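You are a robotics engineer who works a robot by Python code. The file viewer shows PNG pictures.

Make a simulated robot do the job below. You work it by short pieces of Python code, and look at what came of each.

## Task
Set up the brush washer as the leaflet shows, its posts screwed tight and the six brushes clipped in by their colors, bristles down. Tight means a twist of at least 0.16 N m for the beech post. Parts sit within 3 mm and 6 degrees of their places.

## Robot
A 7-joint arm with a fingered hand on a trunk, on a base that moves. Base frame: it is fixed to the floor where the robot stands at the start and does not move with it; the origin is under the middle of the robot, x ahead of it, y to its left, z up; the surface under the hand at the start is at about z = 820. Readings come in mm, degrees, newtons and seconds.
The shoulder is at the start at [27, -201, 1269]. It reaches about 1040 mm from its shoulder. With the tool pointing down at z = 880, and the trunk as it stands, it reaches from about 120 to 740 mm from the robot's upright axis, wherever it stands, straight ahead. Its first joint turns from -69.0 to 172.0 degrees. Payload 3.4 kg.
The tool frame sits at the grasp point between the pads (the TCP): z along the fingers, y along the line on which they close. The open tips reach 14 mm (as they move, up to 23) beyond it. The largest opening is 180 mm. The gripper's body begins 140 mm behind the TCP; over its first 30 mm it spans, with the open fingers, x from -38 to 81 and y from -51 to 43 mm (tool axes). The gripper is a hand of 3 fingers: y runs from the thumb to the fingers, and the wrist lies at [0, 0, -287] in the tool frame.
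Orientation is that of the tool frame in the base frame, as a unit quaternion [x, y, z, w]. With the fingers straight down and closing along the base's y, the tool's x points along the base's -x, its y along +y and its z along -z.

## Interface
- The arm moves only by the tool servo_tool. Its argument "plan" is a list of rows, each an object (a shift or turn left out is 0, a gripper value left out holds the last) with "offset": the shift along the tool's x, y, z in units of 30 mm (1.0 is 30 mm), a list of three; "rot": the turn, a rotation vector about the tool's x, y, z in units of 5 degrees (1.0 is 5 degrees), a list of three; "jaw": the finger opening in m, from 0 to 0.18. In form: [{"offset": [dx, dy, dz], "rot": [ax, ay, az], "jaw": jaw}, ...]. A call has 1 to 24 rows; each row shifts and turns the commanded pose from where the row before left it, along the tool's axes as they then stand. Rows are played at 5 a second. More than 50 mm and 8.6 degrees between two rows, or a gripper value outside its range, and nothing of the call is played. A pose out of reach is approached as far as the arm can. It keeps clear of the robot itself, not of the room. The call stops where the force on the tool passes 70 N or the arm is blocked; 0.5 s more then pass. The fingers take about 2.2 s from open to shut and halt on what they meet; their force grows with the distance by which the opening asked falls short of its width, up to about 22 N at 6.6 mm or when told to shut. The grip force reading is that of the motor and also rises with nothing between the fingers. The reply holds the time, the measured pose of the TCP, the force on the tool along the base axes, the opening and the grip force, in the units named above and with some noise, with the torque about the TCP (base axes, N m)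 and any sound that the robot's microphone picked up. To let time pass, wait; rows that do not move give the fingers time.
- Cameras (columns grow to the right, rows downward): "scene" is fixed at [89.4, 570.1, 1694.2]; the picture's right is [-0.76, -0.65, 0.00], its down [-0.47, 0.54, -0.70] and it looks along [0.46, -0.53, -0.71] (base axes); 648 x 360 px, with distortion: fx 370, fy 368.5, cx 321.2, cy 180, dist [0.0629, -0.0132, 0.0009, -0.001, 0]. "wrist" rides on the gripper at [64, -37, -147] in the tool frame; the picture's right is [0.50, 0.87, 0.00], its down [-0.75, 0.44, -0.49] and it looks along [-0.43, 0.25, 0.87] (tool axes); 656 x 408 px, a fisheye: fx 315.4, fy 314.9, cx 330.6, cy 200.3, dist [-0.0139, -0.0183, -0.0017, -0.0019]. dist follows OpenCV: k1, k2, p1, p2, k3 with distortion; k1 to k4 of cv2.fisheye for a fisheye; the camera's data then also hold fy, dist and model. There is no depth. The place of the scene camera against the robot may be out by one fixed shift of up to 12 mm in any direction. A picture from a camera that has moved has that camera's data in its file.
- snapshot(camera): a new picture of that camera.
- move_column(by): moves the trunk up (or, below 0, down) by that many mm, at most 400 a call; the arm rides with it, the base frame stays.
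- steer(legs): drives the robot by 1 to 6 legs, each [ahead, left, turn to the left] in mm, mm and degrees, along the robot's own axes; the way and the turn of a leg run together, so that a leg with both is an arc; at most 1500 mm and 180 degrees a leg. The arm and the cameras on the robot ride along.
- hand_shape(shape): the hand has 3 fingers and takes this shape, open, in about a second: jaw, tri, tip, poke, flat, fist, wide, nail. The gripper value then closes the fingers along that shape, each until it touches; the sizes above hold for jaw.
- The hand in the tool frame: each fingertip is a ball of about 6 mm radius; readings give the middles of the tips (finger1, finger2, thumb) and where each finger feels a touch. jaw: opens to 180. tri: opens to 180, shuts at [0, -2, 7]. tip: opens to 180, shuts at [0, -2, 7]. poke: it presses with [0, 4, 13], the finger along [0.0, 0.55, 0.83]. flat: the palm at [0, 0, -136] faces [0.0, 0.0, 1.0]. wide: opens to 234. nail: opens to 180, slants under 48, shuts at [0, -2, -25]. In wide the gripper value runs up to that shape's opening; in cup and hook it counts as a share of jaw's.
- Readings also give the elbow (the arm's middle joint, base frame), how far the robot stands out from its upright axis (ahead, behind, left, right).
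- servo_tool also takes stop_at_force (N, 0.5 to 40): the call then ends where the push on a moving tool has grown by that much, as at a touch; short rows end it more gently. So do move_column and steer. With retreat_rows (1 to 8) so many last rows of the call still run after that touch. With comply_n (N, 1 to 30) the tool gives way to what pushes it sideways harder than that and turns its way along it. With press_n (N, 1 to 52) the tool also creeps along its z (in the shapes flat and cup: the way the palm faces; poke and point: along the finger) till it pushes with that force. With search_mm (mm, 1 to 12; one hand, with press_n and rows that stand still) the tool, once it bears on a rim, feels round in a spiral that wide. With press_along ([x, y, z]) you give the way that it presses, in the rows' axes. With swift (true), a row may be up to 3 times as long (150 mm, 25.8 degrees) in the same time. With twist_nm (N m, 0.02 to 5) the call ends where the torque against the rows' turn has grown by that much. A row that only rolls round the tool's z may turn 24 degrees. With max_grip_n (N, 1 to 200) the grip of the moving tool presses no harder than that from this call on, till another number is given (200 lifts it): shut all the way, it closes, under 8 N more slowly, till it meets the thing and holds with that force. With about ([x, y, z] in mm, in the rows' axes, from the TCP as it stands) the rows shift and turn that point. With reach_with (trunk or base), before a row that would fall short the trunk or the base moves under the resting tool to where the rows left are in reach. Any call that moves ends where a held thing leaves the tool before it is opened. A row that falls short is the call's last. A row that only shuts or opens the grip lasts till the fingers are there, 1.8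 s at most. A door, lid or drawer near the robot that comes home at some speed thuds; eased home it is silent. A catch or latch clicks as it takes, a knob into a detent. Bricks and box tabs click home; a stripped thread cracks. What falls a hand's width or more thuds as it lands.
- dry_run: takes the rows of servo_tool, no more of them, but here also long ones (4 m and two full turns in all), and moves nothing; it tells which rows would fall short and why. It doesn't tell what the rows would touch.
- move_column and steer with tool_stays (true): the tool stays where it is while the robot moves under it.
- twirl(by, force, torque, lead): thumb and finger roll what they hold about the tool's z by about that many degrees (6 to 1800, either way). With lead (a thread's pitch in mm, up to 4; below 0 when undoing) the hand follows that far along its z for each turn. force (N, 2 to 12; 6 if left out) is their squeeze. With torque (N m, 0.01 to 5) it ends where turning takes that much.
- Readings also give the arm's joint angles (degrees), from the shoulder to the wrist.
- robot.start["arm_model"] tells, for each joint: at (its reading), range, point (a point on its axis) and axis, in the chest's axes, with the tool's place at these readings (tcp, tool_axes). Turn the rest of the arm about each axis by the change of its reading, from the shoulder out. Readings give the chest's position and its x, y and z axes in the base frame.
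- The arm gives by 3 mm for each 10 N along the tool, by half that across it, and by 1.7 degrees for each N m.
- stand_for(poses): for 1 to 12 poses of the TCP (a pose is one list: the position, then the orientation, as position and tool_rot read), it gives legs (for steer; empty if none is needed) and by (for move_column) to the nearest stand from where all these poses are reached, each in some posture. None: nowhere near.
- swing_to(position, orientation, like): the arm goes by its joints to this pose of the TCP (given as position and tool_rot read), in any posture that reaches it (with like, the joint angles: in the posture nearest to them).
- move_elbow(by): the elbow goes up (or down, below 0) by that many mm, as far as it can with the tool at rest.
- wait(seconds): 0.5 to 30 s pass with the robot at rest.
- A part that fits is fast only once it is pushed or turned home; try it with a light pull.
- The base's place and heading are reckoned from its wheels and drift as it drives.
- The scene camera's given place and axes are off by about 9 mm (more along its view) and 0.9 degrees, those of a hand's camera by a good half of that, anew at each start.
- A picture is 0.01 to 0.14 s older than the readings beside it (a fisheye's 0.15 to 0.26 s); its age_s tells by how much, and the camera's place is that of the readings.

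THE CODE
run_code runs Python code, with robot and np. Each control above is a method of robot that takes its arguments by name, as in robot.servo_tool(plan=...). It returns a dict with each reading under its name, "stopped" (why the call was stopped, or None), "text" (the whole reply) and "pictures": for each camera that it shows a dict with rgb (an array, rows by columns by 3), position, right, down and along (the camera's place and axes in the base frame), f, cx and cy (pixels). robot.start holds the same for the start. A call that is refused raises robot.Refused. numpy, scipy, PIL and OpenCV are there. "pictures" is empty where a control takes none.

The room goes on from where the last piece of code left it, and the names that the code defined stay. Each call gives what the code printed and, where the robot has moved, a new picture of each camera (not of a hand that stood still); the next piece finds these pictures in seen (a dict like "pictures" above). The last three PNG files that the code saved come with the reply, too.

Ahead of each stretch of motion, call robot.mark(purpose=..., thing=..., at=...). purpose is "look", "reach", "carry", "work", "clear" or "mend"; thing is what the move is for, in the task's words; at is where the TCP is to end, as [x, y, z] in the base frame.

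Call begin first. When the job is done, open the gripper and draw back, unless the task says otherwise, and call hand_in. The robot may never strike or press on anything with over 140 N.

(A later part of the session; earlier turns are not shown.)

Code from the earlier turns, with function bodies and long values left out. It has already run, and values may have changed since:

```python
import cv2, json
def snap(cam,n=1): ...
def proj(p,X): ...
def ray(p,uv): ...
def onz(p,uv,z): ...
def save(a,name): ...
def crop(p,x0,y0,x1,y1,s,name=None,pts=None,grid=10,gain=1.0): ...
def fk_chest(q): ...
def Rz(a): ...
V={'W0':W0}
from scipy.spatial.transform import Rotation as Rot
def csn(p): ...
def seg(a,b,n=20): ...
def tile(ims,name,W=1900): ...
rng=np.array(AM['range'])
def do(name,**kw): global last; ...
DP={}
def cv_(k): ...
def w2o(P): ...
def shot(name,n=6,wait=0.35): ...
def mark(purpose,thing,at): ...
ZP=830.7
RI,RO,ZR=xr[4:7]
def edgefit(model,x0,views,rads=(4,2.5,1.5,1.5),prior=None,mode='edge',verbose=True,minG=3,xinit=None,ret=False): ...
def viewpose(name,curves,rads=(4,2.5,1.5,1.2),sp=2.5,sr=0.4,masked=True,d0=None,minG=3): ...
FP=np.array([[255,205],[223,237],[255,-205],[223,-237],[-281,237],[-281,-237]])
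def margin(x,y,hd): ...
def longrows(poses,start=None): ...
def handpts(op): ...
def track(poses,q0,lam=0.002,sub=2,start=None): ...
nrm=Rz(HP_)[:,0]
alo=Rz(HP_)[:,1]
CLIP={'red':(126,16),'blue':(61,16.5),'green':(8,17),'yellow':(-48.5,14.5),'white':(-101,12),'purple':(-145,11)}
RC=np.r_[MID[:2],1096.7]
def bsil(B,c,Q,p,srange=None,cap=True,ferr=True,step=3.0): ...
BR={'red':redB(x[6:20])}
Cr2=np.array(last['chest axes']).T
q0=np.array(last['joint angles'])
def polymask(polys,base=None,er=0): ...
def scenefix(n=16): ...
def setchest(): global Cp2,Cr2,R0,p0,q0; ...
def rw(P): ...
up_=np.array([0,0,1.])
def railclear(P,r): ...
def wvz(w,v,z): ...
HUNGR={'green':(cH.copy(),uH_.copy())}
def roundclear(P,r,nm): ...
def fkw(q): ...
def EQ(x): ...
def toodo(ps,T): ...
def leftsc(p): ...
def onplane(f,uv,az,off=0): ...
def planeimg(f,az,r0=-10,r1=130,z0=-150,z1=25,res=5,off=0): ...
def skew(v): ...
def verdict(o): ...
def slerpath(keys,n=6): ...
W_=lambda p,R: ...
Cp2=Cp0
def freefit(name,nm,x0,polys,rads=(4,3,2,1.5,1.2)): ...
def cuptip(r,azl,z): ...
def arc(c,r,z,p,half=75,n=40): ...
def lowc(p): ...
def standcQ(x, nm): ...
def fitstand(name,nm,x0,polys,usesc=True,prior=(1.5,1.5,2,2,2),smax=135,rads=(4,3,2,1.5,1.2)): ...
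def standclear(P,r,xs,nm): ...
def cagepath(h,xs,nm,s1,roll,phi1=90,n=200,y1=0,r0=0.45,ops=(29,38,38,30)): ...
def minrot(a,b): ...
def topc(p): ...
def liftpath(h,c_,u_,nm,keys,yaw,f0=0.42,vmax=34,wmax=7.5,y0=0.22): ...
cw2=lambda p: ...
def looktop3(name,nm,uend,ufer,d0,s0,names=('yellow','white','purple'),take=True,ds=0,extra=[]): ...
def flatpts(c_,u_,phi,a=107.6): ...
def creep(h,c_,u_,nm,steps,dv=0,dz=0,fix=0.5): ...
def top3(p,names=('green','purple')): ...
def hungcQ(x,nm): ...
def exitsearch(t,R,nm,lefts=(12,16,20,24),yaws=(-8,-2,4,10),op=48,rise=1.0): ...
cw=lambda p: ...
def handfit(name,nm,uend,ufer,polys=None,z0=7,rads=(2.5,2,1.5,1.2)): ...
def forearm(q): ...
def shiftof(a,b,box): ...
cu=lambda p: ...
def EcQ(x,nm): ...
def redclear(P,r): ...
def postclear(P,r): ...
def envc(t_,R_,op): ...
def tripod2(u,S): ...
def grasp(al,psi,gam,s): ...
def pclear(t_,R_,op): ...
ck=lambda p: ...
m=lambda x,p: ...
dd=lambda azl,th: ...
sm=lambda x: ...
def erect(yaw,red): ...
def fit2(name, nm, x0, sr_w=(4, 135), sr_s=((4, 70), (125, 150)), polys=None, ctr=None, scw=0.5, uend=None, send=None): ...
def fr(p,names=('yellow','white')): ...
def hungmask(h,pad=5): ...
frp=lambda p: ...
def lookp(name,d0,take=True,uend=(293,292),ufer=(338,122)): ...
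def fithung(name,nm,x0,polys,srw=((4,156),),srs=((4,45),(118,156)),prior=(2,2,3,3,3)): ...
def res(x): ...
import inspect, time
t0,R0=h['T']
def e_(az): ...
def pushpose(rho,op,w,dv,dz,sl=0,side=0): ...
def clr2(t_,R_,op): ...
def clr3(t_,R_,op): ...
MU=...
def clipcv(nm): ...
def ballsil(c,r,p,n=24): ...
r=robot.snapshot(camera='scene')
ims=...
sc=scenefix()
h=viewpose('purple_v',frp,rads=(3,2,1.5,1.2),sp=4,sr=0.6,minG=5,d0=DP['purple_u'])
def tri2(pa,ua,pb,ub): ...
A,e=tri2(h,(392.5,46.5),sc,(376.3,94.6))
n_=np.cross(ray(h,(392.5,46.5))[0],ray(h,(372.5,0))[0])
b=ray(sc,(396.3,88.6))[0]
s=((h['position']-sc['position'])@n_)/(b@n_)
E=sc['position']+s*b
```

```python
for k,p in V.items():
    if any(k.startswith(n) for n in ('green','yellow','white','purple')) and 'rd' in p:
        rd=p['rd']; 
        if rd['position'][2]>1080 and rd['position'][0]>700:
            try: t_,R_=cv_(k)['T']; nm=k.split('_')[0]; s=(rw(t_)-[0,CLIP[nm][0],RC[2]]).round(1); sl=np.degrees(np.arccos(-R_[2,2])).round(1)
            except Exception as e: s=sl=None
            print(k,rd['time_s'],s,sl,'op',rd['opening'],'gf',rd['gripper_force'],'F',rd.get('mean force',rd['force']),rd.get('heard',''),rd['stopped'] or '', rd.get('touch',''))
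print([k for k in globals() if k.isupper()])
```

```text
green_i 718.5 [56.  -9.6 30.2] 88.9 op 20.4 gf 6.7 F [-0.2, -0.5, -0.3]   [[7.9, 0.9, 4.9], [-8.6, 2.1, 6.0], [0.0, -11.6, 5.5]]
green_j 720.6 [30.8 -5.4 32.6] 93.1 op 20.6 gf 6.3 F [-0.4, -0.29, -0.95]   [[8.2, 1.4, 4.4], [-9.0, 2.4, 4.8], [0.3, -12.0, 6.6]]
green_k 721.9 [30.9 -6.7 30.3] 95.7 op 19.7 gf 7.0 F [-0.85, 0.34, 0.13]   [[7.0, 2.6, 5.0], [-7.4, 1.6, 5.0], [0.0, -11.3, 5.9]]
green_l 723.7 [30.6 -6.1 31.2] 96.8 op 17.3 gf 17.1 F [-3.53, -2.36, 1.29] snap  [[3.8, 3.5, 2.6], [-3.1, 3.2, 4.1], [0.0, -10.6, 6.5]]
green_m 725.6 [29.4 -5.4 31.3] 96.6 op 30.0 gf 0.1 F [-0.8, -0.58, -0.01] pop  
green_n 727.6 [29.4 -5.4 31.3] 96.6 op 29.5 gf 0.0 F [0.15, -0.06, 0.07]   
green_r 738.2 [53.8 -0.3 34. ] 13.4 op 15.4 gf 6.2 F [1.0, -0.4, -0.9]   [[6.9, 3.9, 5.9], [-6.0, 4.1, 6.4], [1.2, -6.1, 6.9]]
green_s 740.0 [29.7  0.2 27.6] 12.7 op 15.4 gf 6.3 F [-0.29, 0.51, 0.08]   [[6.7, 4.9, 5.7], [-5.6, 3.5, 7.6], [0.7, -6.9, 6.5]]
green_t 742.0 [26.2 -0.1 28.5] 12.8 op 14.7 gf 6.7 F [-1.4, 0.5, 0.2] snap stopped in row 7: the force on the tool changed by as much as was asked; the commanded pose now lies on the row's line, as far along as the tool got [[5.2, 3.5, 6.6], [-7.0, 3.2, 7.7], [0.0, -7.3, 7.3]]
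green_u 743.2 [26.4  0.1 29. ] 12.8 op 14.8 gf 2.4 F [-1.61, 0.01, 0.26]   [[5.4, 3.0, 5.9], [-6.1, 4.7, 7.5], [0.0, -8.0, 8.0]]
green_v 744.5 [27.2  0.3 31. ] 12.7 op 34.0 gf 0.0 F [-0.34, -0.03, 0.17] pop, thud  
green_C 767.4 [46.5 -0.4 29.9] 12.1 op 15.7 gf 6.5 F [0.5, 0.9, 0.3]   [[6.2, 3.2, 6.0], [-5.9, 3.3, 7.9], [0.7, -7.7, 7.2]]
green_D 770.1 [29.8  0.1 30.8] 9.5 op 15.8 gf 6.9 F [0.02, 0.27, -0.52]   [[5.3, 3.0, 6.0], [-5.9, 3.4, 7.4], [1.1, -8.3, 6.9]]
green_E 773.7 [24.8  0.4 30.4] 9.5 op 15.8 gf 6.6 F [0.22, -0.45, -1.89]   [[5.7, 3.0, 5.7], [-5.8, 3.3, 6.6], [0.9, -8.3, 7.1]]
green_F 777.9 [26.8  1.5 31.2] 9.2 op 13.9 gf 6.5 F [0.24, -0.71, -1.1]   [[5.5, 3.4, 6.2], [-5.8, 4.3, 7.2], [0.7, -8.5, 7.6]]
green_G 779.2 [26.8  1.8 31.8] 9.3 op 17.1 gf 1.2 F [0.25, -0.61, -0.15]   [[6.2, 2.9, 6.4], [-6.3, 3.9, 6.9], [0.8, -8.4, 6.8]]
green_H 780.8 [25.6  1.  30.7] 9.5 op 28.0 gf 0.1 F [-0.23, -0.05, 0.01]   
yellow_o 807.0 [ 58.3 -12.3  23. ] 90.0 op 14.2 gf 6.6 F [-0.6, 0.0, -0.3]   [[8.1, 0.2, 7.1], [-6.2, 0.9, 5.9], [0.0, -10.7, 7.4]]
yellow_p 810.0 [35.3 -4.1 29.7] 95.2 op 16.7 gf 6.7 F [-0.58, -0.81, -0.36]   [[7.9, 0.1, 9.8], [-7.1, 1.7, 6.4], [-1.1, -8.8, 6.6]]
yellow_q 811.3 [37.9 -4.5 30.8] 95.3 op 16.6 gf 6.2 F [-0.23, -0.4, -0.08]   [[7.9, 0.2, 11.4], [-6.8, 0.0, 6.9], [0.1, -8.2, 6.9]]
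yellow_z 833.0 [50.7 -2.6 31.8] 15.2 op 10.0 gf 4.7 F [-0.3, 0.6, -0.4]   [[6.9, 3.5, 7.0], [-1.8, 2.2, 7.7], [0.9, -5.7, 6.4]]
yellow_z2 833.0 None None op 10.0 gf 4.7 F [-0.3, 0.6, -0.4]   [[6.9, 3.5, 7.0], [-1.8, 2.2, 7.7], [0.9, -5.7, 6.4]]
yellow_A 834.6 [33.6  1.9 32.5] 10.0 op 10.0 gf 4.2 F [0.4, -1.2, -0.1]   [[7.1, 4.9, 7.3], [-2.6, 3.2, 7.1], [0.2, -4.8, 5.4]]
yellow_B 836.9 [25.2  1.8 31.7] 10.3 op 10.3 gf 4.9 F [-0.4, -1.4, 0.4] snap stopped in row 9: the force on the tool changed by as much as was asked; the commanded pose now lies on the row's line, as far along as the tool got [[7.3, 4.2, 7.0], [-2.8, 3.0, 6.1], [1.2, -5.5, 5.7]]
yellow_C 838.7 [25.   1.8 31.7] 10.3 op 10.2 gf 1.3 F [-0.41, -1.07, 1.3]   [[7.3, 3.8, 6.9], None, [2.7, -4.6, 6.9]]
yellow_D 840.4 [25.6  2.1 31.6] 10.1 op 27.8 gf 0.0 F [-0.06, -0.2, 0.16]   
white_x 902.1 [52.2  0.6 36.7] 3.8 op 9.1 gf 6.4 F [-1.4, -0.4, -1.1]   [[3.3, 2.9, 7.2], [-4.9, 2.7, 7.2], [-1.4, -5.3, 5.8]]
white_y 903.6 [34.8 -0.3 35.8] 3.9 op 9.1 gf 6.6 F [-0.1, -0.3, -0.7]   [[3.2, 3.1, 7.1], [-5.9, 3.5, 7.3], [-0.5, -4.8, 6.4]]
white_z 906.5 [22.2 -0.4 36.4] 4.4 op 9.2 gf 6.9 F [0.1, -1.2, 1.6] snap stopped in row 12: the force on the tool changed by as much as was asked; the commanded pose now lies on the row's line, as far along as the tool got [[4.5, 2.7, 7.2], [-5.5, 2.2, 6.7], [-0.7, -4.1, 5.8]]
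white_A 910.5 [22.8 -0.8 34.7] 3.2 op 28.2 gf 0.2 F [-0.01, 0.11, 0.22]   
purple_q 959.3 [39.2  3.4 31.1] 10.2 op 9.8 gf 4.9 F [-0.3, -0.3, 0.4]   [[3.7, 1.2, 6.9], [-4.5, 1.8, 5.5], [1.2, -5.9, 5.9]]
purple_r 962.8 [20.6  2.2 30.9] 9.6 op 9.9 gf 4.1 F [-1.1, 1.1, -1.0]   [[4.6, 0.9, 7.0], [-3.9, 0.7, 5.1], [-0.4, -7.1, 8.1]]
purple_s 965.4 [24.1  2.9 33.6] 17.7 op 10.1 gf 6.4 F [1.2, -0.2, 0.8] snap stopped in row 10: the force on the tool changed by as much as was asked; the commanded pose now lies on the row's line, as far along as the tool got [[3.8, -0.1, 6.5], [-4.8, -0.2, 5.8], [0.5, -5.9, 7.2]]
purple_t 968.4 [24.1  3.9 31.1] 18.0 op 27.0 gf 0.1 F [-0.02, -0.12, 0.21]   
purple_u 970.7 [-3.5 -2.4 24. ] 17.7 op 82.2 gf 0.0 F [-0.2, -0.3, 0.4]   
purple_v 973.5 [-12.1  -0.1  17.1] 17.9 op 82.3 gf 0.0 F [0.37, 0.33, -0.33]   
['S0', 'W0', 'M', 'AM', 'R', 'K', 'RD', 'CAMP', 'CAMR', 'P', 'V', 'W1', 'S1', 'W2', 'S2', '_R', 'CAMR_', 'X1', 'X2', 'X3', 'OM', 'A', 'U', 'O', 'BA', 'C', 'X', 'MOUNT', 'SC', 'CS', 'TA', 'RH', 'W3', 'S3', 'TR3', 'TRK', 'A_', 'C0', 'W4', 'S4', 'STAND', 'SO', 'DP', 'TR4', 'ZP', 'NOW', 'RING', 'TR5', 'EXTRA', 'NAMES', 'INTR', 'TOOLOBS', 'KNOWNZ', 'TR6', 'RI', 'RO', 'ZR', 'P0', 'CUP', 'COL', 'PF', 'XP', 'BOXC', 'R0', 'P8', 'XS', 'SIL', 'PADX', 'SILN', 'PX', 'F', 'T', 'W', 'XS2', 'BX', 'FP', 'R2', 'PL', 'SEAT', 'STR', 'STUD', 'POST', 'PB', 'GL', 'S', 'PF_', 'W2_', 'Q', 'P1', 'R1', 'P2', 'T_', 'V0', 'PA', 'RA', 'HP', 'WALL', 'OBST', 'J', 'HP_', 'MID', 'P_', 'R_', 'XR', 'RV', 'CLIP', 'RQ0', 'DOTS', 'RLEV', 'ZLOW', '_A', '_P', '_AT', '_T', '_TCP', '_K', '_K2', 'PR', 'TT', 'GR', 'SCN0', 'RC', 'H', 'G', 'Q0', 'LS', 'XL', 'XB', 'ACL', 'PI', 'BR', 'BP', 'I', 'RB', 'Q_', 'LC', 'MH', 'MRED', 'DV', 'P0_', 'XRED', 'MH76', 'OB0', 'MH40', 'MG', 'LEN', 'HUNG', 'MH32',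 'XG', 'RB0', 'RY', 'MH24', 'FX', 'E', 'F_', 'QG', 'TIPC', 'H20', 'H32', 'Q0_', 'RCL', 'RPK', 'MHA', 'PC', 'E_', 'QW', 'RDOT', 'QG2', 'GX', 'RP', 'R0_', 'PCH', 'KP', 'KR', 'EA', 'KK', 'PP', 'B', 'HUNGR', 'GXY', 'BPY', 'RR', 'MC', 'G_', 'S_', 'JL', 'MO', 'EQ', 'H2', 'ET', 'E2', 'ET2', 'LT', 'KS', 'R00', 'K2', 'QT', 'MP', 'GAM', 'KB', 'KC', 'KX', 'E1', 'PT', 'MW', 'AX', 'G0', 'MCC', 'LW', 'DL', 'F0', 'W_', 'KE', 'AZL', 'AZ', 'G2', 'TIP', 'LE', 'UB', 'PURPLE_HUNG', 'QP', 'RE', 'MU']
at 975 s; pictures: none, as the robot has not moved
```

```python
tile([crop(sc,360,0,648,260,5,grid=20,gain=1.7)],'b.png')
for nm_,uv,z in [('bench leg near door',(455,125),0),('bench rear leg',(640,205),0),('door foot',(440,127),0),('table front leg',(428,262),0),('table corner',(486,145),818)]:
    P=onz(sc,uv,z)[0]; print(nm_,P.round(0),rw(P))
```

```text
bench leg near door [  754. -1765.     0.] [  -92.3 -1421.3     0. ]
bench rear leg [ -396. -1759.    -0.] [ 1053.2 -1528.1    -0. ]
door foot [  825. -1671.     0.] [ -153.5 -1320.9     0. ]
table front leg [ 323. -601.    0.] [ 451.4 -305.3    0. ]
table corner [ 291. -592.  818.] [ 483.9 -299.2  818. ]
at 975 s; pictures: b.png
```

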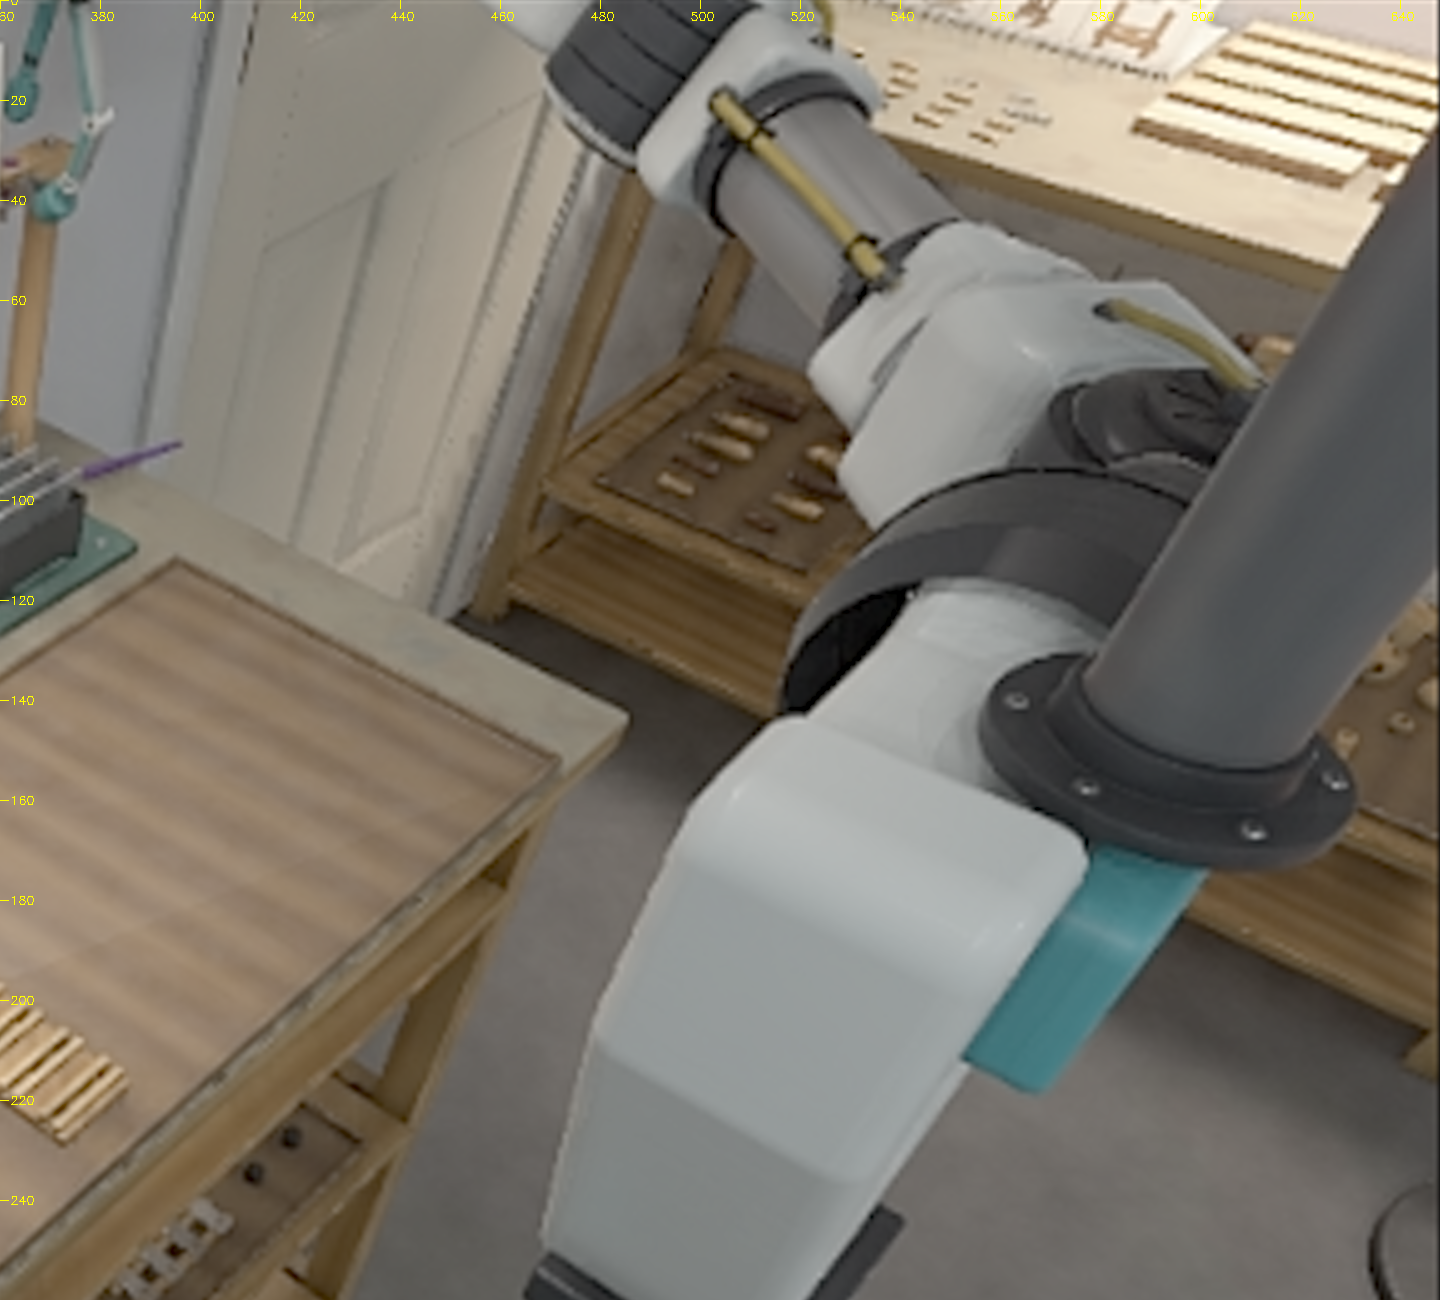

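```python
seenz={}
for k,p in V.items():
    if 'rd' in p and 'chest position' in p['rd']:
        rd=p['rd']; z=round(rd['chest position'][2]/15)
        if z not in seenz: seenz[z]=1; print(k,rd['chest position'],rd['chest axes'][0],rd['robot x, y, heading'],rd['trunk travel left (down, up)'],rd['stands out'])
Eb=wvz(37,-358,817); Fb=wvz(15,-199,836); ub=(Fb-Eb)/np.linalg.norm(Fb-Eb)
def axR(z,cam):
    z=np.array(z,float); z/=np.linalg.norm(z); c=cam-z*(cam@z); c/=np.linalg.norm(c); F=np.stack([c,np.cross(z,c),z],1); return F@Rz(30)
def Q4(R): return Rot.from_matrix(R).as_quat().round(4).tolist()
zt=ub*[1,1,0.3]
for nm_,cam in (('cam up',up_),('cam 45',up_-nrm),('cam me',-nrm)):
    Rp=axR(zt,cam); tp=Eb+ub*45; Rs=axR(-up_+nrm*0.1,-nrm); ts=wvz(23,-146,1127)
    print(nm_,robot.stand_for(poses=[w2o(tp).tolist()+Q4(Rp),w2o(tp-ub*120).tolist()+Q4(Rp)])['text'])
    print('   both',robot.stand_for(poses=[w2o(tp).tolist()+Q4(Rp),w2o(tp-ub*120).tolist()+Q4(Rp),w2o(ts).tolist()+Q4(Rs)])['text'])
print(axR(-up_,-nrm).round(2),R0.round(2))
```

```text
W0 [10.4, -5.0, 1268.1] [0.9996, 0.0001, -0.027] [1.8, -3.5, -0.4] [-375.0, 167.0] [544.0, 255.0, 237.0, 502.0]
W1 [12.3, -2.8, 1266.1] [0.9996, 0.0, -0.0289] [1.8, -3.5, -0.4] [-375.0, 167.0] [633.0, 255.0, 237.0, 303.0]
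cam up legs: [[0.0, -525.0, 0.0]]
by: -300.0
   both legs: [[75.0, -525.0, 0.0], [0.0, 0.0, 15.0]]
by: -200.0
cam 45 legs: [[0.0, -525.0, 0.0]]
by: -300.0
   both legs: [[75.0, -525.0, 0.0], [0.0, 0.0, 15.0]]
by: -200.0
cam me legs: [[0.0, -525.0, 0.0]]
by: -300.0
   both legs: [[75.0, -525.0, 0.0], [0.0, 0.0, 15.0]]
by: -200.0
[[-0.81  0.58  0.  ]
 [ 0.58  0.81  0.  ]
 [ 0.    0.   -1.  ]] [[-0.85  0.46  0.26]
 [ 0.44  0.89 -0.16]
 [-0.31 -0.02 -0.95]]
at 975 s; pictures: scene, wrist
```

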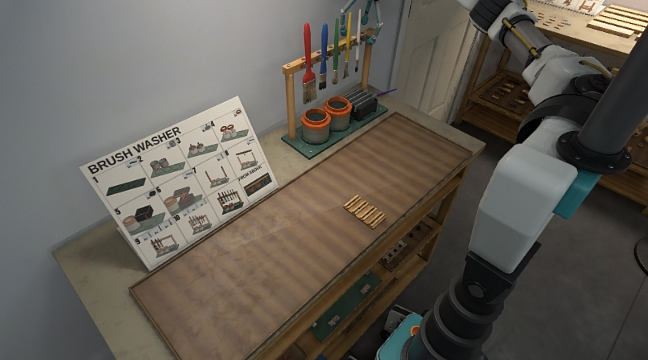

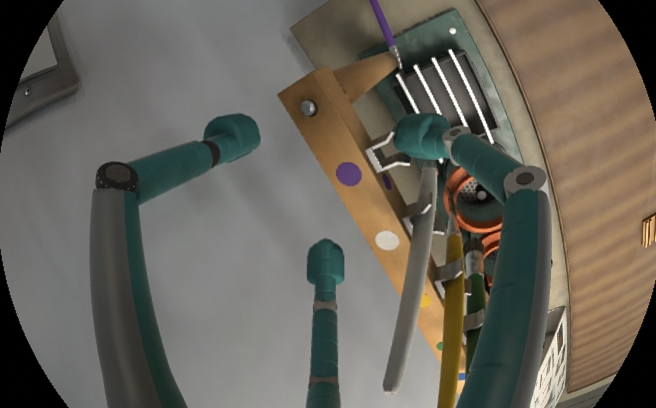

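```python
print(FP.round(0).tolist(), margin(73.4,3.6,-3.9), rng.tolist())
setchest(); CpN,CrN=Cp2.copy(),Cr2.copy(); ST0=np.array([73.4,3.6,-3.9]); qN=q0.copy()
def chestat(st,dz):
    Rr=Rz(st[2]-ST0[2]); return np.r_[st[:2],dz]+Rr@(CpN-np.r_[ST0[:2],0]),Rr@CrN
def smin(q):
    p_,Rt,pts,axs=fk_chest(q); J=np.vstack([np.cross(axs,p_-pts).T/300,axs.T]); return np.linalg.svd(J)[1][-1]
def jm(q): return float(np.min(np.minimum(q-rng[:,0],rng[:,1]-q)))
def line(a,b,n): return slerpath([a,b],n)
tp=Eb+ub*45; Rs=axR(-up_+nrm*0.1,-nrm); ts=wvz(23,-146,1127)
for (dy,dx,hd,dz) in [(-450,0,-4,-250),(-500,0,5,-200),(-500,0,5,-300),(-550,0,10,-200),(-550,0,10,-300),(-600,20,10,-150),(-600,20,10,-250)]:
    st=np.r_[ST0[:2]+alo[:2]*dy+nrm[:2]*dx,hd]
    for cn,cam in (('up',up_),('45',up_-nrm),('me',-nrm)):
        Rp=axR(zt,cam); Cp2,Cr2=chestat(st,dz); a=fkw(qN)[:2]; pre=(tp-ub*110+up_*10,Rp)
        Q,e=track(line(a,pre,14)+line(pre,(tp,Rp),4),qN,start=a)
        mid=(tp-ub*60-nrm*60+up_*60,Rp); Q1,e1=track(line((tp,Rp),mid,4),Q[-1],start=(tp,Rp))
        Cp2,Cr2=chestat(st,0); a=fkw(Q1[-1])[:2]; s0=(ts-nrm*60,Rs); Q2,e2=track(line(a,s0,14)+line(s0,(ts,Rs),3),Q1[-1],start=a)
        print(dy,hd,dz,cn,'m %.0f'%margin(*st),'| pre',Q[-5].round(0),'e %.3f jm %.0f s %.3f'%(e,min(jm(q) for q in Q),min(smin(q) for q in Q)),'| seat',Q2[-1].round(0),'e %.3f jm %.0f'%(e2,min(jm(q) for q in Q2)))
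setchest()
```

```text
[[255, 205], [223, 237], [255, -205], [223, -237], [-281, 237], [-281, -237]] 27.799032675697788 [[-66.0, 170.0], [-23.0, 147.0], [-147.0, 147.0], [2.0, 144.0], [-164.0, 164.0], [-115.0, 115.0], [-172.0, 172.0]]
-450 -4 -250 up m 35 | pre [  67.   24.   84.    6. -164.  111.  172.] e 3.798 jm 0 s 0.002 | seat [ 127.  -16. -147.   37. -164.  -84.  -37.] e 1.032 jm 0
-450 -4 -250 45 m 35 | pre [  67.   24.   84.    6. -164.  111.  144.] e 0.707 jm 0 s 0.002 | seat [  94.   -4.  -42.   25. -136.  105.  142.] e 0.031 jm 0
-450 -4 -250 me m 35 | pre [ 71.  27.  -5.   2. -81. 109.  95.] e 0.806 jm 0 s 0.015 | seat [  95.   -4.  -47.   24. -131.  104.  143.] e 0.001 jm 1
-500 5 -200 up m 7 | pre [  76.   51.  -99.   36. -164.  -89.    9.] e 0.112 jm 0 s 0.077 | seat [ 132.  -11. -147.   46. -164.  -81.  -33.] e 1.112 jm 0
-500 5 -200 45 m 7 | pre [  55.   18.   72.   31. -145.  115.  148.] e 0.749 jm 0 s 0.005 | seat [  92.    4.  -46.   33. -132.  108.  150.] e 0.039 jm 0
-500 5 -200 me m 7 | pre [ 44.  36. -14.  29. -53.  98. 106.] e 0.345 jm 0 s 0.013 | seat [  96.    6.  -62.   31. -116.  104.  152.] e 0.001 jm 5
-500 5 -300 up m 7 | pre [  90.   59. -106.   51. -164.  -81.   16.] e 0.047 jm 0 s 0.039 | seat [ 132.  -11. -147.   46. -164.  -81.  -33.] e 1.112 jm 0
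-500 5 -300 45 m 7 | pre [  57.   15.   62.   44. -130.  115.  165.] e 0.708 jm 0 s 0.006 | seat [  92.    4.  -46.   33. -132.  108.  150.] e 0.037 jm 0
-500 5 -300 me m 7 | pre [ 44.  39.  -7.  44. -55.  94. 121.] e 0.374 jm 0 s 0.016 | seat [  96.    6.  -60.   31. -118.  104.  152.] e 0.001 jm 5
-550 10 -200 up m -5 | pre [  73.   60.  -94.   51. -164.  -78.    8.] e 0.183 jm 0 s 0.085 | seat [ 131.  -10. -147.   44. -164.  -82.  -30.] e 1.138 jm 0
-550 10 -200 45 m -5 | pre [  48.   14.   66.   45. -131.  115.  156.] e 0.753 jm 0 s 0.005 | seat [  93.    5.  -45.   31. -133.  108.  153.] e 0.043 jm 0
-550 10 -200 me m -5 | pre [ 33.  41. -13.  45. -45.  87. 110.] e 0.001 jm 9 s 0.072 | seat [  97.    7.  -65.   29. -114.  103.  155.] e 0.001 jm 0
-550 10 -300 up m -5 | pre [  88.   67. -101.   63. -164.  -72.   16.] e 0.127 jm 0 s 0.056 | seat [ 131.  -10. -147.   44. -164.  -82.  -30.] e 1.138 jm 0
-550 10 -300 45 m -5 | pre [  48.   16.   51.   55. -112.  115.  172.] e 0.716 jm 0 s 0.002 | seat [  93.    5.  -45.   31. -133.  108.  153.] e 0.043 jm 0
-550 10 -300 me m -5 | pre [ 34.  45. -10.  57. -46.  83. 122.] e 0.001 jm 3 s 0.033 | seat [  98.    7.  -66.   29. -112.  102.  155.] e 0.001 jm 0
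-600 10 -150 up m -24 | pre [  67.   58.  -91.   56. -164.  -72.    2.] e 0.324 jm 0 s 0.127 | seat [ 129.  -15. -147.   39. -164.  -84.  -25.] e 1.078 jm 0
-600 10 -150 45 m -24 | pre [ 29.  24.  16.  47. -76.  94. 157.] e 0.680 jm 0 s 0.013 | seat [  94.   -1.  -43.   27. -136.  107.  155.] e 0.130 jm 0
-600 10 -150 me m -24 | pre [ 28.  39. -18.  51. -42.  80. 105.] e 0.001 jm 16 s 0.156 | seat [  98.    0.  -63.   25. -116.  102.  157.] e 0.085 jm 0
-600 10 -250 up m -24 | pre [  78.   66.  -94.   69. -164.  -65.   11.] e 0.197 jm 0 s 0.089 | seat [ 129.  -15. -147.   39. -164.  -84.  -25.] e 1.078 jm 0
-600 10 -250 45 m -24 | pre [ 33.  21.  26.  60. -84.  98. 172.] e 0.668 jm 0 s 0.010 | seat [  94.   -1.  -44.   27. -136.  107.  156.] e 0.114 jm 0
-600 10 -250 me m -24 | pre [ 28.  44. -15.  64. -42.  75. 118.] e 0.001 jm 13 s 0.146 | seat [  98.    0.  -65.   25. -114.  102.  157.] e 0.088 jm 0
at 975 s; pictures: none, as the robot has not moved
```

```python
t,R=h['T']; print(rw(t))
def mv(w,v,z,rho,tilt=0): return (t-nrm*w+alo*v+up_*z,Rot.from_rotvec(nrm*np.radians(tilt)).as_matrix()@R@Rz(rho))
KC2=[(7,-1,5,0,0),(13,-9,17,2,0),(17,-28,28,7,0),(27,-52,34,14,0),(48,-72,35,22,0),(72,-86,30,30,0),(90,-94,22,38,0),(98,-98,16,43,0)]
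OPS=[83,80,74,66,58,50,44,40]
psC=[mv(*k) for k in KC2]
def clr4(t_,R_,op):
    H=handpts(op); P=t_+H[:,:3]@R_.T; r=H[:,3]; pin=np.linalg.norm(P-wvz(0,-185,RC[2]+14),axis=1)-6-r
    return {k:round(float(v),1) for k,v in dict(rail=railclear(P,r).min(),pin=pin.min(),white=roundclear(P,r,'white').min(),post=postclear(P,r).min(),minw=(-(P-RC)@nrm-r).min()).items()}
for i,(t_,R_) in enumerate(slerpath([(t,R)]+psC,2)):
    C=[clr4(t_,R_,np.interp((i+1)/2+d,range(9),[83]+OPS)) for d in (-1,0,1)]; print((i+1)/2,{k:min(c[k] for c in C) for k in C[0]})
setchest(); QC,e=track(toodo(psC,(t,R)),q0); print(QC[-1].round(0),e)
for (dy,dz) in [(-520,-300),(-560,-250),(-560,-300),(-600,-250),(-600,-300),(-640,-250)]:
    st=np.r_[ST0[:2]+Rz(-3.9)[:2,1]*dy,-3.9]
    for cn,cam in (('20',up_*0.36-nrm),('me',-nrm)):
        Rp=axR(zt,cam); Cp2,Cr2=chestat(st,dz); a=fkw(QC[-1])[:2]; pre=(tp-ub*90+up_*6,Rp)
        Q,e=track(line(a,pre,14)+line(pre,(tp,Rp),4),QC[-1],start=a)
        print(dy,dz,cn,'m %.0f'%margin(*st),'from',rw(a[0]),'| pre',Q[-5].round(0),'grip',Q[-1].round(0),'e %.3f jm %.0f s %.3f'%(e,min(jm(q) for q in Q),min(smin(q) for q in Q)),'elbow',fkw(Q[-1])[2][3].round(0))
setchest()
```

```text
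[ -12.1 -146.  1113.8]
0.5 {'rail': -5.7, 'pin': 19.2, 'white': 16.0, 'post': 32.3, 'minw': -51.9}
1.0 {'rail': -2.9, 'pin': 16.7, 'white': 14.2, 'post': 32.7, 'minw': -48.4}
1.5 {'rail': -1.1, 'pin': 16.9, 'white': 15.0, 'post': 36.3, 'minw': -46.3}
2.0 {'rail': 2.8, 'pin': 18.8, 'white': 16.0, 'post': 38.5, 'minw': -44.1}
2.5 {'rail': 6.1, 'pin': 24.1, 'white': 19.1, 'post': 38.5, 'minw': -43.8}
3.0 {'rail': 12.3, 'pin': 31.1, 'white': 24.8, 'post': 40.0, 'minw': -43.3}
3.5 {'rail': 20.8, 'pin': 31.3, 'white': 32.1, 'post': 42.6, 'minw': -40.0}
4.0 {'rail': 25.8, 'pin': 24.3, 'white': 41.8, 'post': 46.6, 'minw': -36.4}
4.5 {'rail': 26.6, 'pin': 19.3, 'white': 48.9, 'post': 50.3, 'minw': -26.9}
5.0 {'rail': 27.6, 'pin': 21.2, 'white': 58.7, 'post': 51.3, 'minw': -17.1}
5.5 {'rail': 26.2, 'pin': 23.6, 'white': 67.1, 'post': 50.6, 'minw': -5.4}
6.0 {'rail': 28.0, 'pin': 31.4, 'white': 77.5, 'post': 52.3, 'minw': 6.7}
6.5 {'rail': 31.2, 'pin': 38.4, 'white': 86.0, 'post': 54.1, 'minw': 14.5}
7.0 {'rail': 37.6, 'pin': 47.1, 'white': 95.3, 'post': 58.2, 'minw': 22.6}
7.5 {'rail': 41.3, 'pin': 51.8, 'white': 100.7, 'post': 60.4, 'minw': 26.4}
8.0 {'rail': 45.6, 'pin': 56.6, 'white': 106.2, 'post': 63.1, 'minw': 30.2}
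[  93.   60.  -67.   62. -110.   96.  105.] 0.0010967039650770609
-520 -300 20 m 20 from [  67.4 -752.6  832.2] | pre [ 51.  33. -28.  46. -46.  86. 139.] grip [ 51.  28. -30.  51. -48.  77. 141.] e 0.001 jm 10 s 0.183 elbow [ 320. -902.  761.]
-520 -300 me m 20 from [  67.4 -752.6  832.2] | pre [ 51.  35. -32.  46. -42.  85. 118.] grip [ 51.  29. -34.  52. -45.  76. 120.] e 0.001 jm 16 s 0.231 elbow [ 318. -909.  766.]
-560 -250 20 m 19 from [  66.2 -792.5  882.2] | pre [ 48.  30. -32.  46. -44.  82. 134.] grip [ 48.  25. -33.  50. -47.  74. 136.] e 0.001 jm 13 s 0.216 elbow [ 315. -921.  793.]
-560 -250 me m 19 from [  66.2 -792.5  882.2] | pre [ 48.  32. -35.  46. -41.  81. 113.] grip [ 49.  26. -37.  50. -44.  73. 115.] e 0.001 jm 18 s 0.245 elbow [ 315. -927.  797.]
-560 -300 20 m 19 from [  66.2 -792.5  832.2] | pre [ 49.  32. -30.  51. -45.  81. 140.] grip [ 50.  26. -32.  54. -48.  73. 142.] e 0.001 jm 12 s 0.214 elbow [ 319. -931.  755.]
-560 -300 me m 19 from [  66.2 -792.5  832.2] | pre [ 50.  33. -33.  52. -42.  79. 119.] grip [ 51.  27. -36.  55. -45.  71. 121.] e 0.001 jm 17 s 0.257 elbow [ 319. -938.  760.]
-600 -250 20 m 18 from [  64.9 -832.5  882.2] | pre [ 46.  29. -33.  50. -45.  77. 135.] grip [ 48.  23. -35.  52. -47.  70. 137.] e 0.001 jm 14 s 0.241 elbow [ 316. -948.  787.]
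-600 -250 me m 18 from [  64.9 -832.5  882.2] | pre [ 47.  30. -36.  51. -42.  76. 114.] grip [ 49.  24. -38.  52. -45.  69. 116.] e 0.001 jm 18 s 0.268 elbow [ 316. -953.  791.]
-600 -300 20 m 18 from [  64.9 -832.5  832.2] | pre [ 48.  31. -32.  55. -46.  76. 141.] grip [ 50.  24. -34.  56. -49.  68. 143.] e 0.001 jm 13 s 0.239 elbow [ 321. -957.  751.]
-600 -300 me m 18 from [  64.9 -832.5  832.2] | pre [ 49.  32. -34.  56. -43.  75. 120.] grip [ 51.  25. -37.  57. -46.  67. 122.] e 0.001 jm 17 s 0.278 elbow [ 321. -963.  755.]
-640 -250 20 m 18 from [  63.7 -872.5  882.2] | pre [ 46.  27. -34.  54. -45.  73. 136.] grip [ 48.  20. -37.  53. -48.  66. 137.] e 0.001 jm 15 s 0.261 elbow [ 318. -971.  783.]
-640 -250 me m 18 from [  63.7 -872.5  882.2] | pre [ 46.  28. -37.  54. -43.  72. 115.] grip [ 49.  21. -39.  54. -46.  65. 116.] e 0.001 jm 18 s 0.284 elbow [ 319. -976.  787.]
at 975 s; pictures: none, as the robot has not moved
```

```python
rows=longrows(psC,(t,R))
for r_,o in zip(rows,OPS): r_['jaw']=o/1000
mark('mend','purple brush',toodo(psC,(t,R))[-1][0])
r=do('servo_tool',plan=rows)
shot('purple_w',14,wait=0.5); sc=scenefix(); sc['position']=np.array(V['green_a']['sc']['position']); V['purple_w']['sc']=sc
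DP['purple_w']=DP['purple_v'].copy(); h=cv_('purple_w')
tile([crop(h,120,0,620,400,3.4,grid=20,gain=1.2,pts=np.vstack([proj(h,c) for c in frp(h)]+[proj(h,seg(Eb,Fb,12))]))],'a.png')
```

```text
t 976.8 stopped: None | pos [696.9, -565.4, 1135.1] z [ 0.266 -0.162 -0.95 ] y [ 0.355  0.933 -0.06 ] F [-0.1, -0.3, 0.2] T [0.03, 0.01, 0.01] open 37.1 gf 0.0
   q [93.5, 59.4, -66.3, 63.0, -110.3, 96.7, 105.6] tips [[19.3, 10.5, 6.6], [-18.2, 10.9, 7.3], [-0.1, -23.8, 6.3]]
    {"joints allow a turn about the tool's z of": [70.0, -270.0]}
scene shift [ 0.49 -1.37]
at 977 s; pictures: scene, wrist, a.png
```

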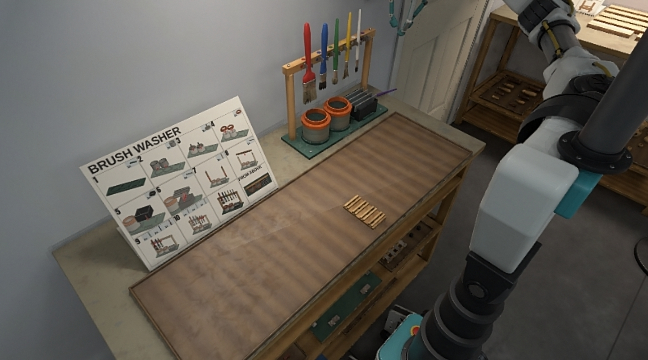

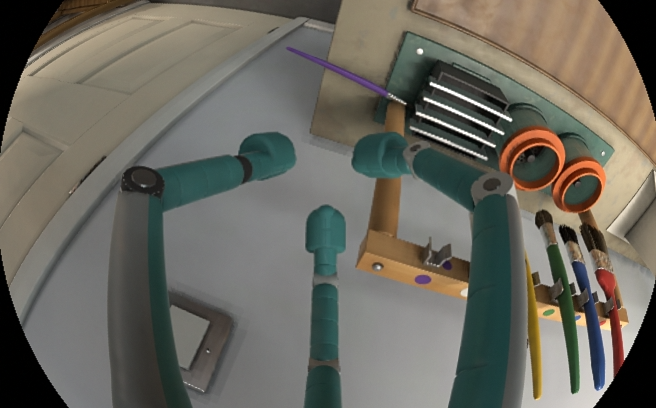

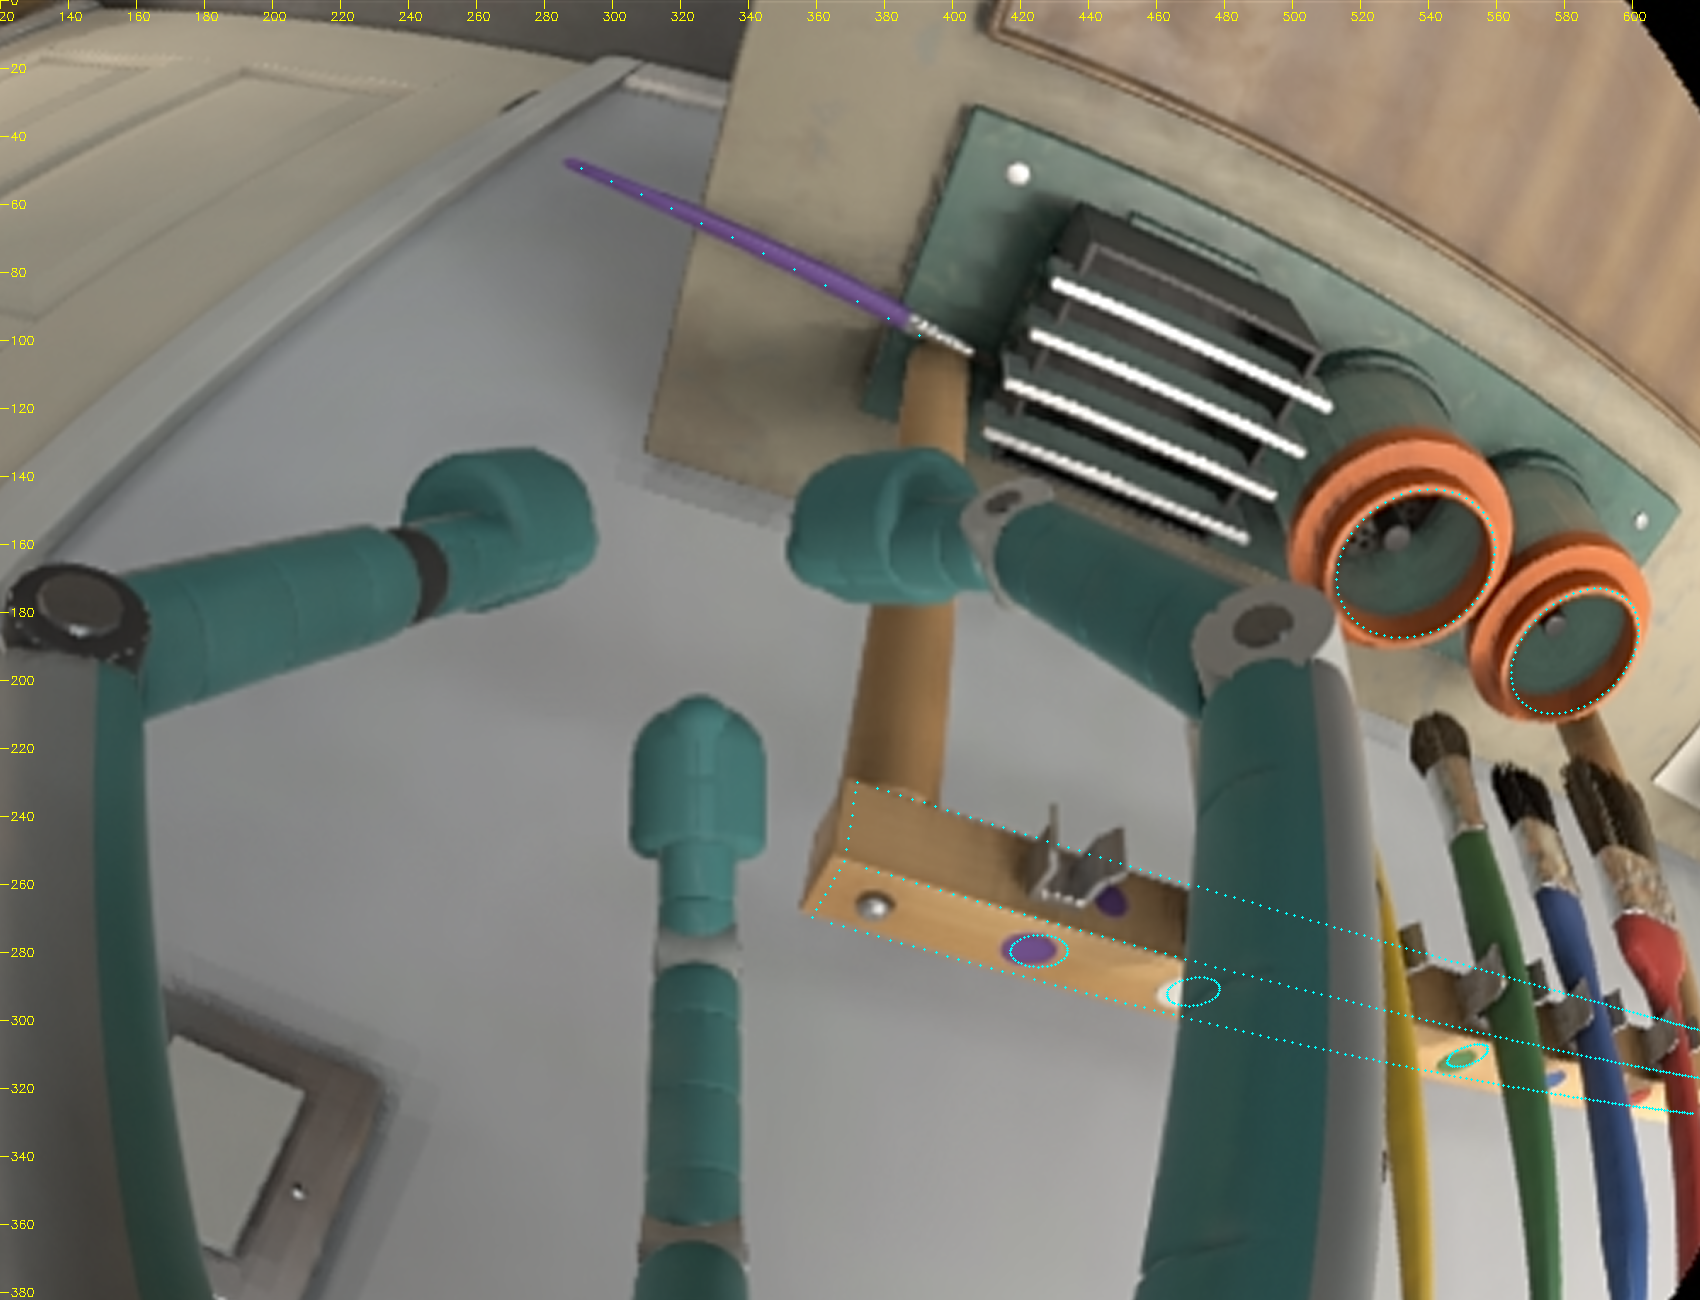

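```python
MH38=[[(236,148),(250,132),(280,129),(298,156),(294,172),(258,184),(166,214),(186,408),(105,408),(112,200),(120,166),(145,162),(232,152)],[(349,160),(358,134),(395,129),(410,140),(432,139),(485,166),(515,176),(530,260),(530,408),(448,408),(468,290),(470,212),(410,180),(358,178)],[(324,202),(347,216),(348,252),(340,256),(345,408),(303,408),(310,256),(302,252),(303,216)]]
V['purple_w']['mask']=polymask(MH38+hungmask(h,3))
h=viewpose('purple_w',frp,rads=(5,4,3,2,1.5,1.2),sp=4,sr=0.6,minG=5,d0=DP['purple_v']); hv=cv_('purple_v'); hu=cv_('purple_u')
def tri3(views,uvs):
    A=np.zeros((3,3)); b=np.zeros(3)
    for p,uv in zip(views,uvs): d=ray(p,uv)[0]; M=np.eye(3)-np.outer(d,d); A+=M; b+=M@p['position']
    X=np.linalg.solve(A,b); return X,[np.round(proj(p,X)[0]-uv,1).tolist() for p,uv in zip(views,uvs)]
for nm_,vs,uv in [('table corner',[h,hv],[(309.6,132.5),(289.6,28.2)]),('plate corner',[h,hv,sc],[(406.8,31),(455,8),(387.5,109.4)]),('joint',[h,hv],[(387.6,95),(392,46.5)]),('end',[h,sc],[(285.3,47.3),(396.6,88.5)])]:
    X,e=tri3(vs,uv); print(nm_,rw(X),e)
def lieQ(x):
    E=wvz(*x[:3]); a,b=np.radians(x[3:5]); u=(alo*np.cos(a)+nrm*np.sin(a))*np.cos(b)+up_*np.sin(b); y=np.cross(up_,u); y/=np.linalg.norm(y)
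    return E+u*104.7,np.stack([-u,y,np.cross(-u,y)],1),u
def lie(x,p):
    c,Q,u=lieQ(x)
    if p['model']!='fisheye': return bsil(BR['purple'],c+x[5]*np.array(p['right'])+x[6]*np.array(p['down']),Q,p,srange=(4,95),step=4,ferr=False)
    return bsil(BR['purple'],c,Q,p,srange=(4,156),step=2)
h['mask']=polymask(MH38); hv['mask']=polymask(MU); sc['mask']=np.ones(sc['rgb'].shape[:2],np.float32)
xl=edgefit(lie,[37,-360,817,7.5,6,0,0],[h,hv,sc],rads=(4,3,2,1.5,1.2),prior=[8,8,8,3,3,1.5,1.5],minG=4)
c,Q,u=lieQ(xl); print([ (s,rw(c+u*(s-104.7)).tolist()) for s in (0,65,150,160,186,205)])
tile([crop(h,275,30,425,140,8,grid=10,gain=1.3,pts=np.vstack([proj(h,q) for q in lie(xl,h)])),crop(sc,365,78,405,108,17,grid=5,gain=1.5,pts=np.vstack([proj(sc,q) for q in lie(xl,sc)])),crop(hv,360,0,420,80,7,grid=10,gain=1.3,pts=np.vstack([proj(hv,q) for q in lie(xl,hv)]))],'a.png')
```

```text
purple_w pose corr [ 1.29  3.04 -2.92  0.13 -0.14  0.47]
table corner [ -98.3 -298.3  821.7] [[-0.1, 0.1], [0.1, 0.0]]
plate corner [ 113.7 -209.5  822.7] [[0.0, -0.5], [-0.7, 0.9], [0.2, -0.1]]
joint [  13.8 -201.   828.5] [[1.0, 0.2], [-0.8, -0.8]]
end [  32.2 -368.8  811.4] [[-0.3, -0.6], [-0.2, -0.0]]
[  34.93 -358.93  820.87    6.7     4.83    1.57    3.22] n 277 med 0.2
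[(0, [34.9, -358.9, 820.9]), (65, [27.4, -294.6, 826.3]), (150, [17.5, -210.5, 833.5]), (160, [16.3, -200.6, 834.3]), (186, [13.3, -174.9, 836.5]), (205, [11.1, -156.1, 838.1])]
at 977 s; pictures: a.png
```

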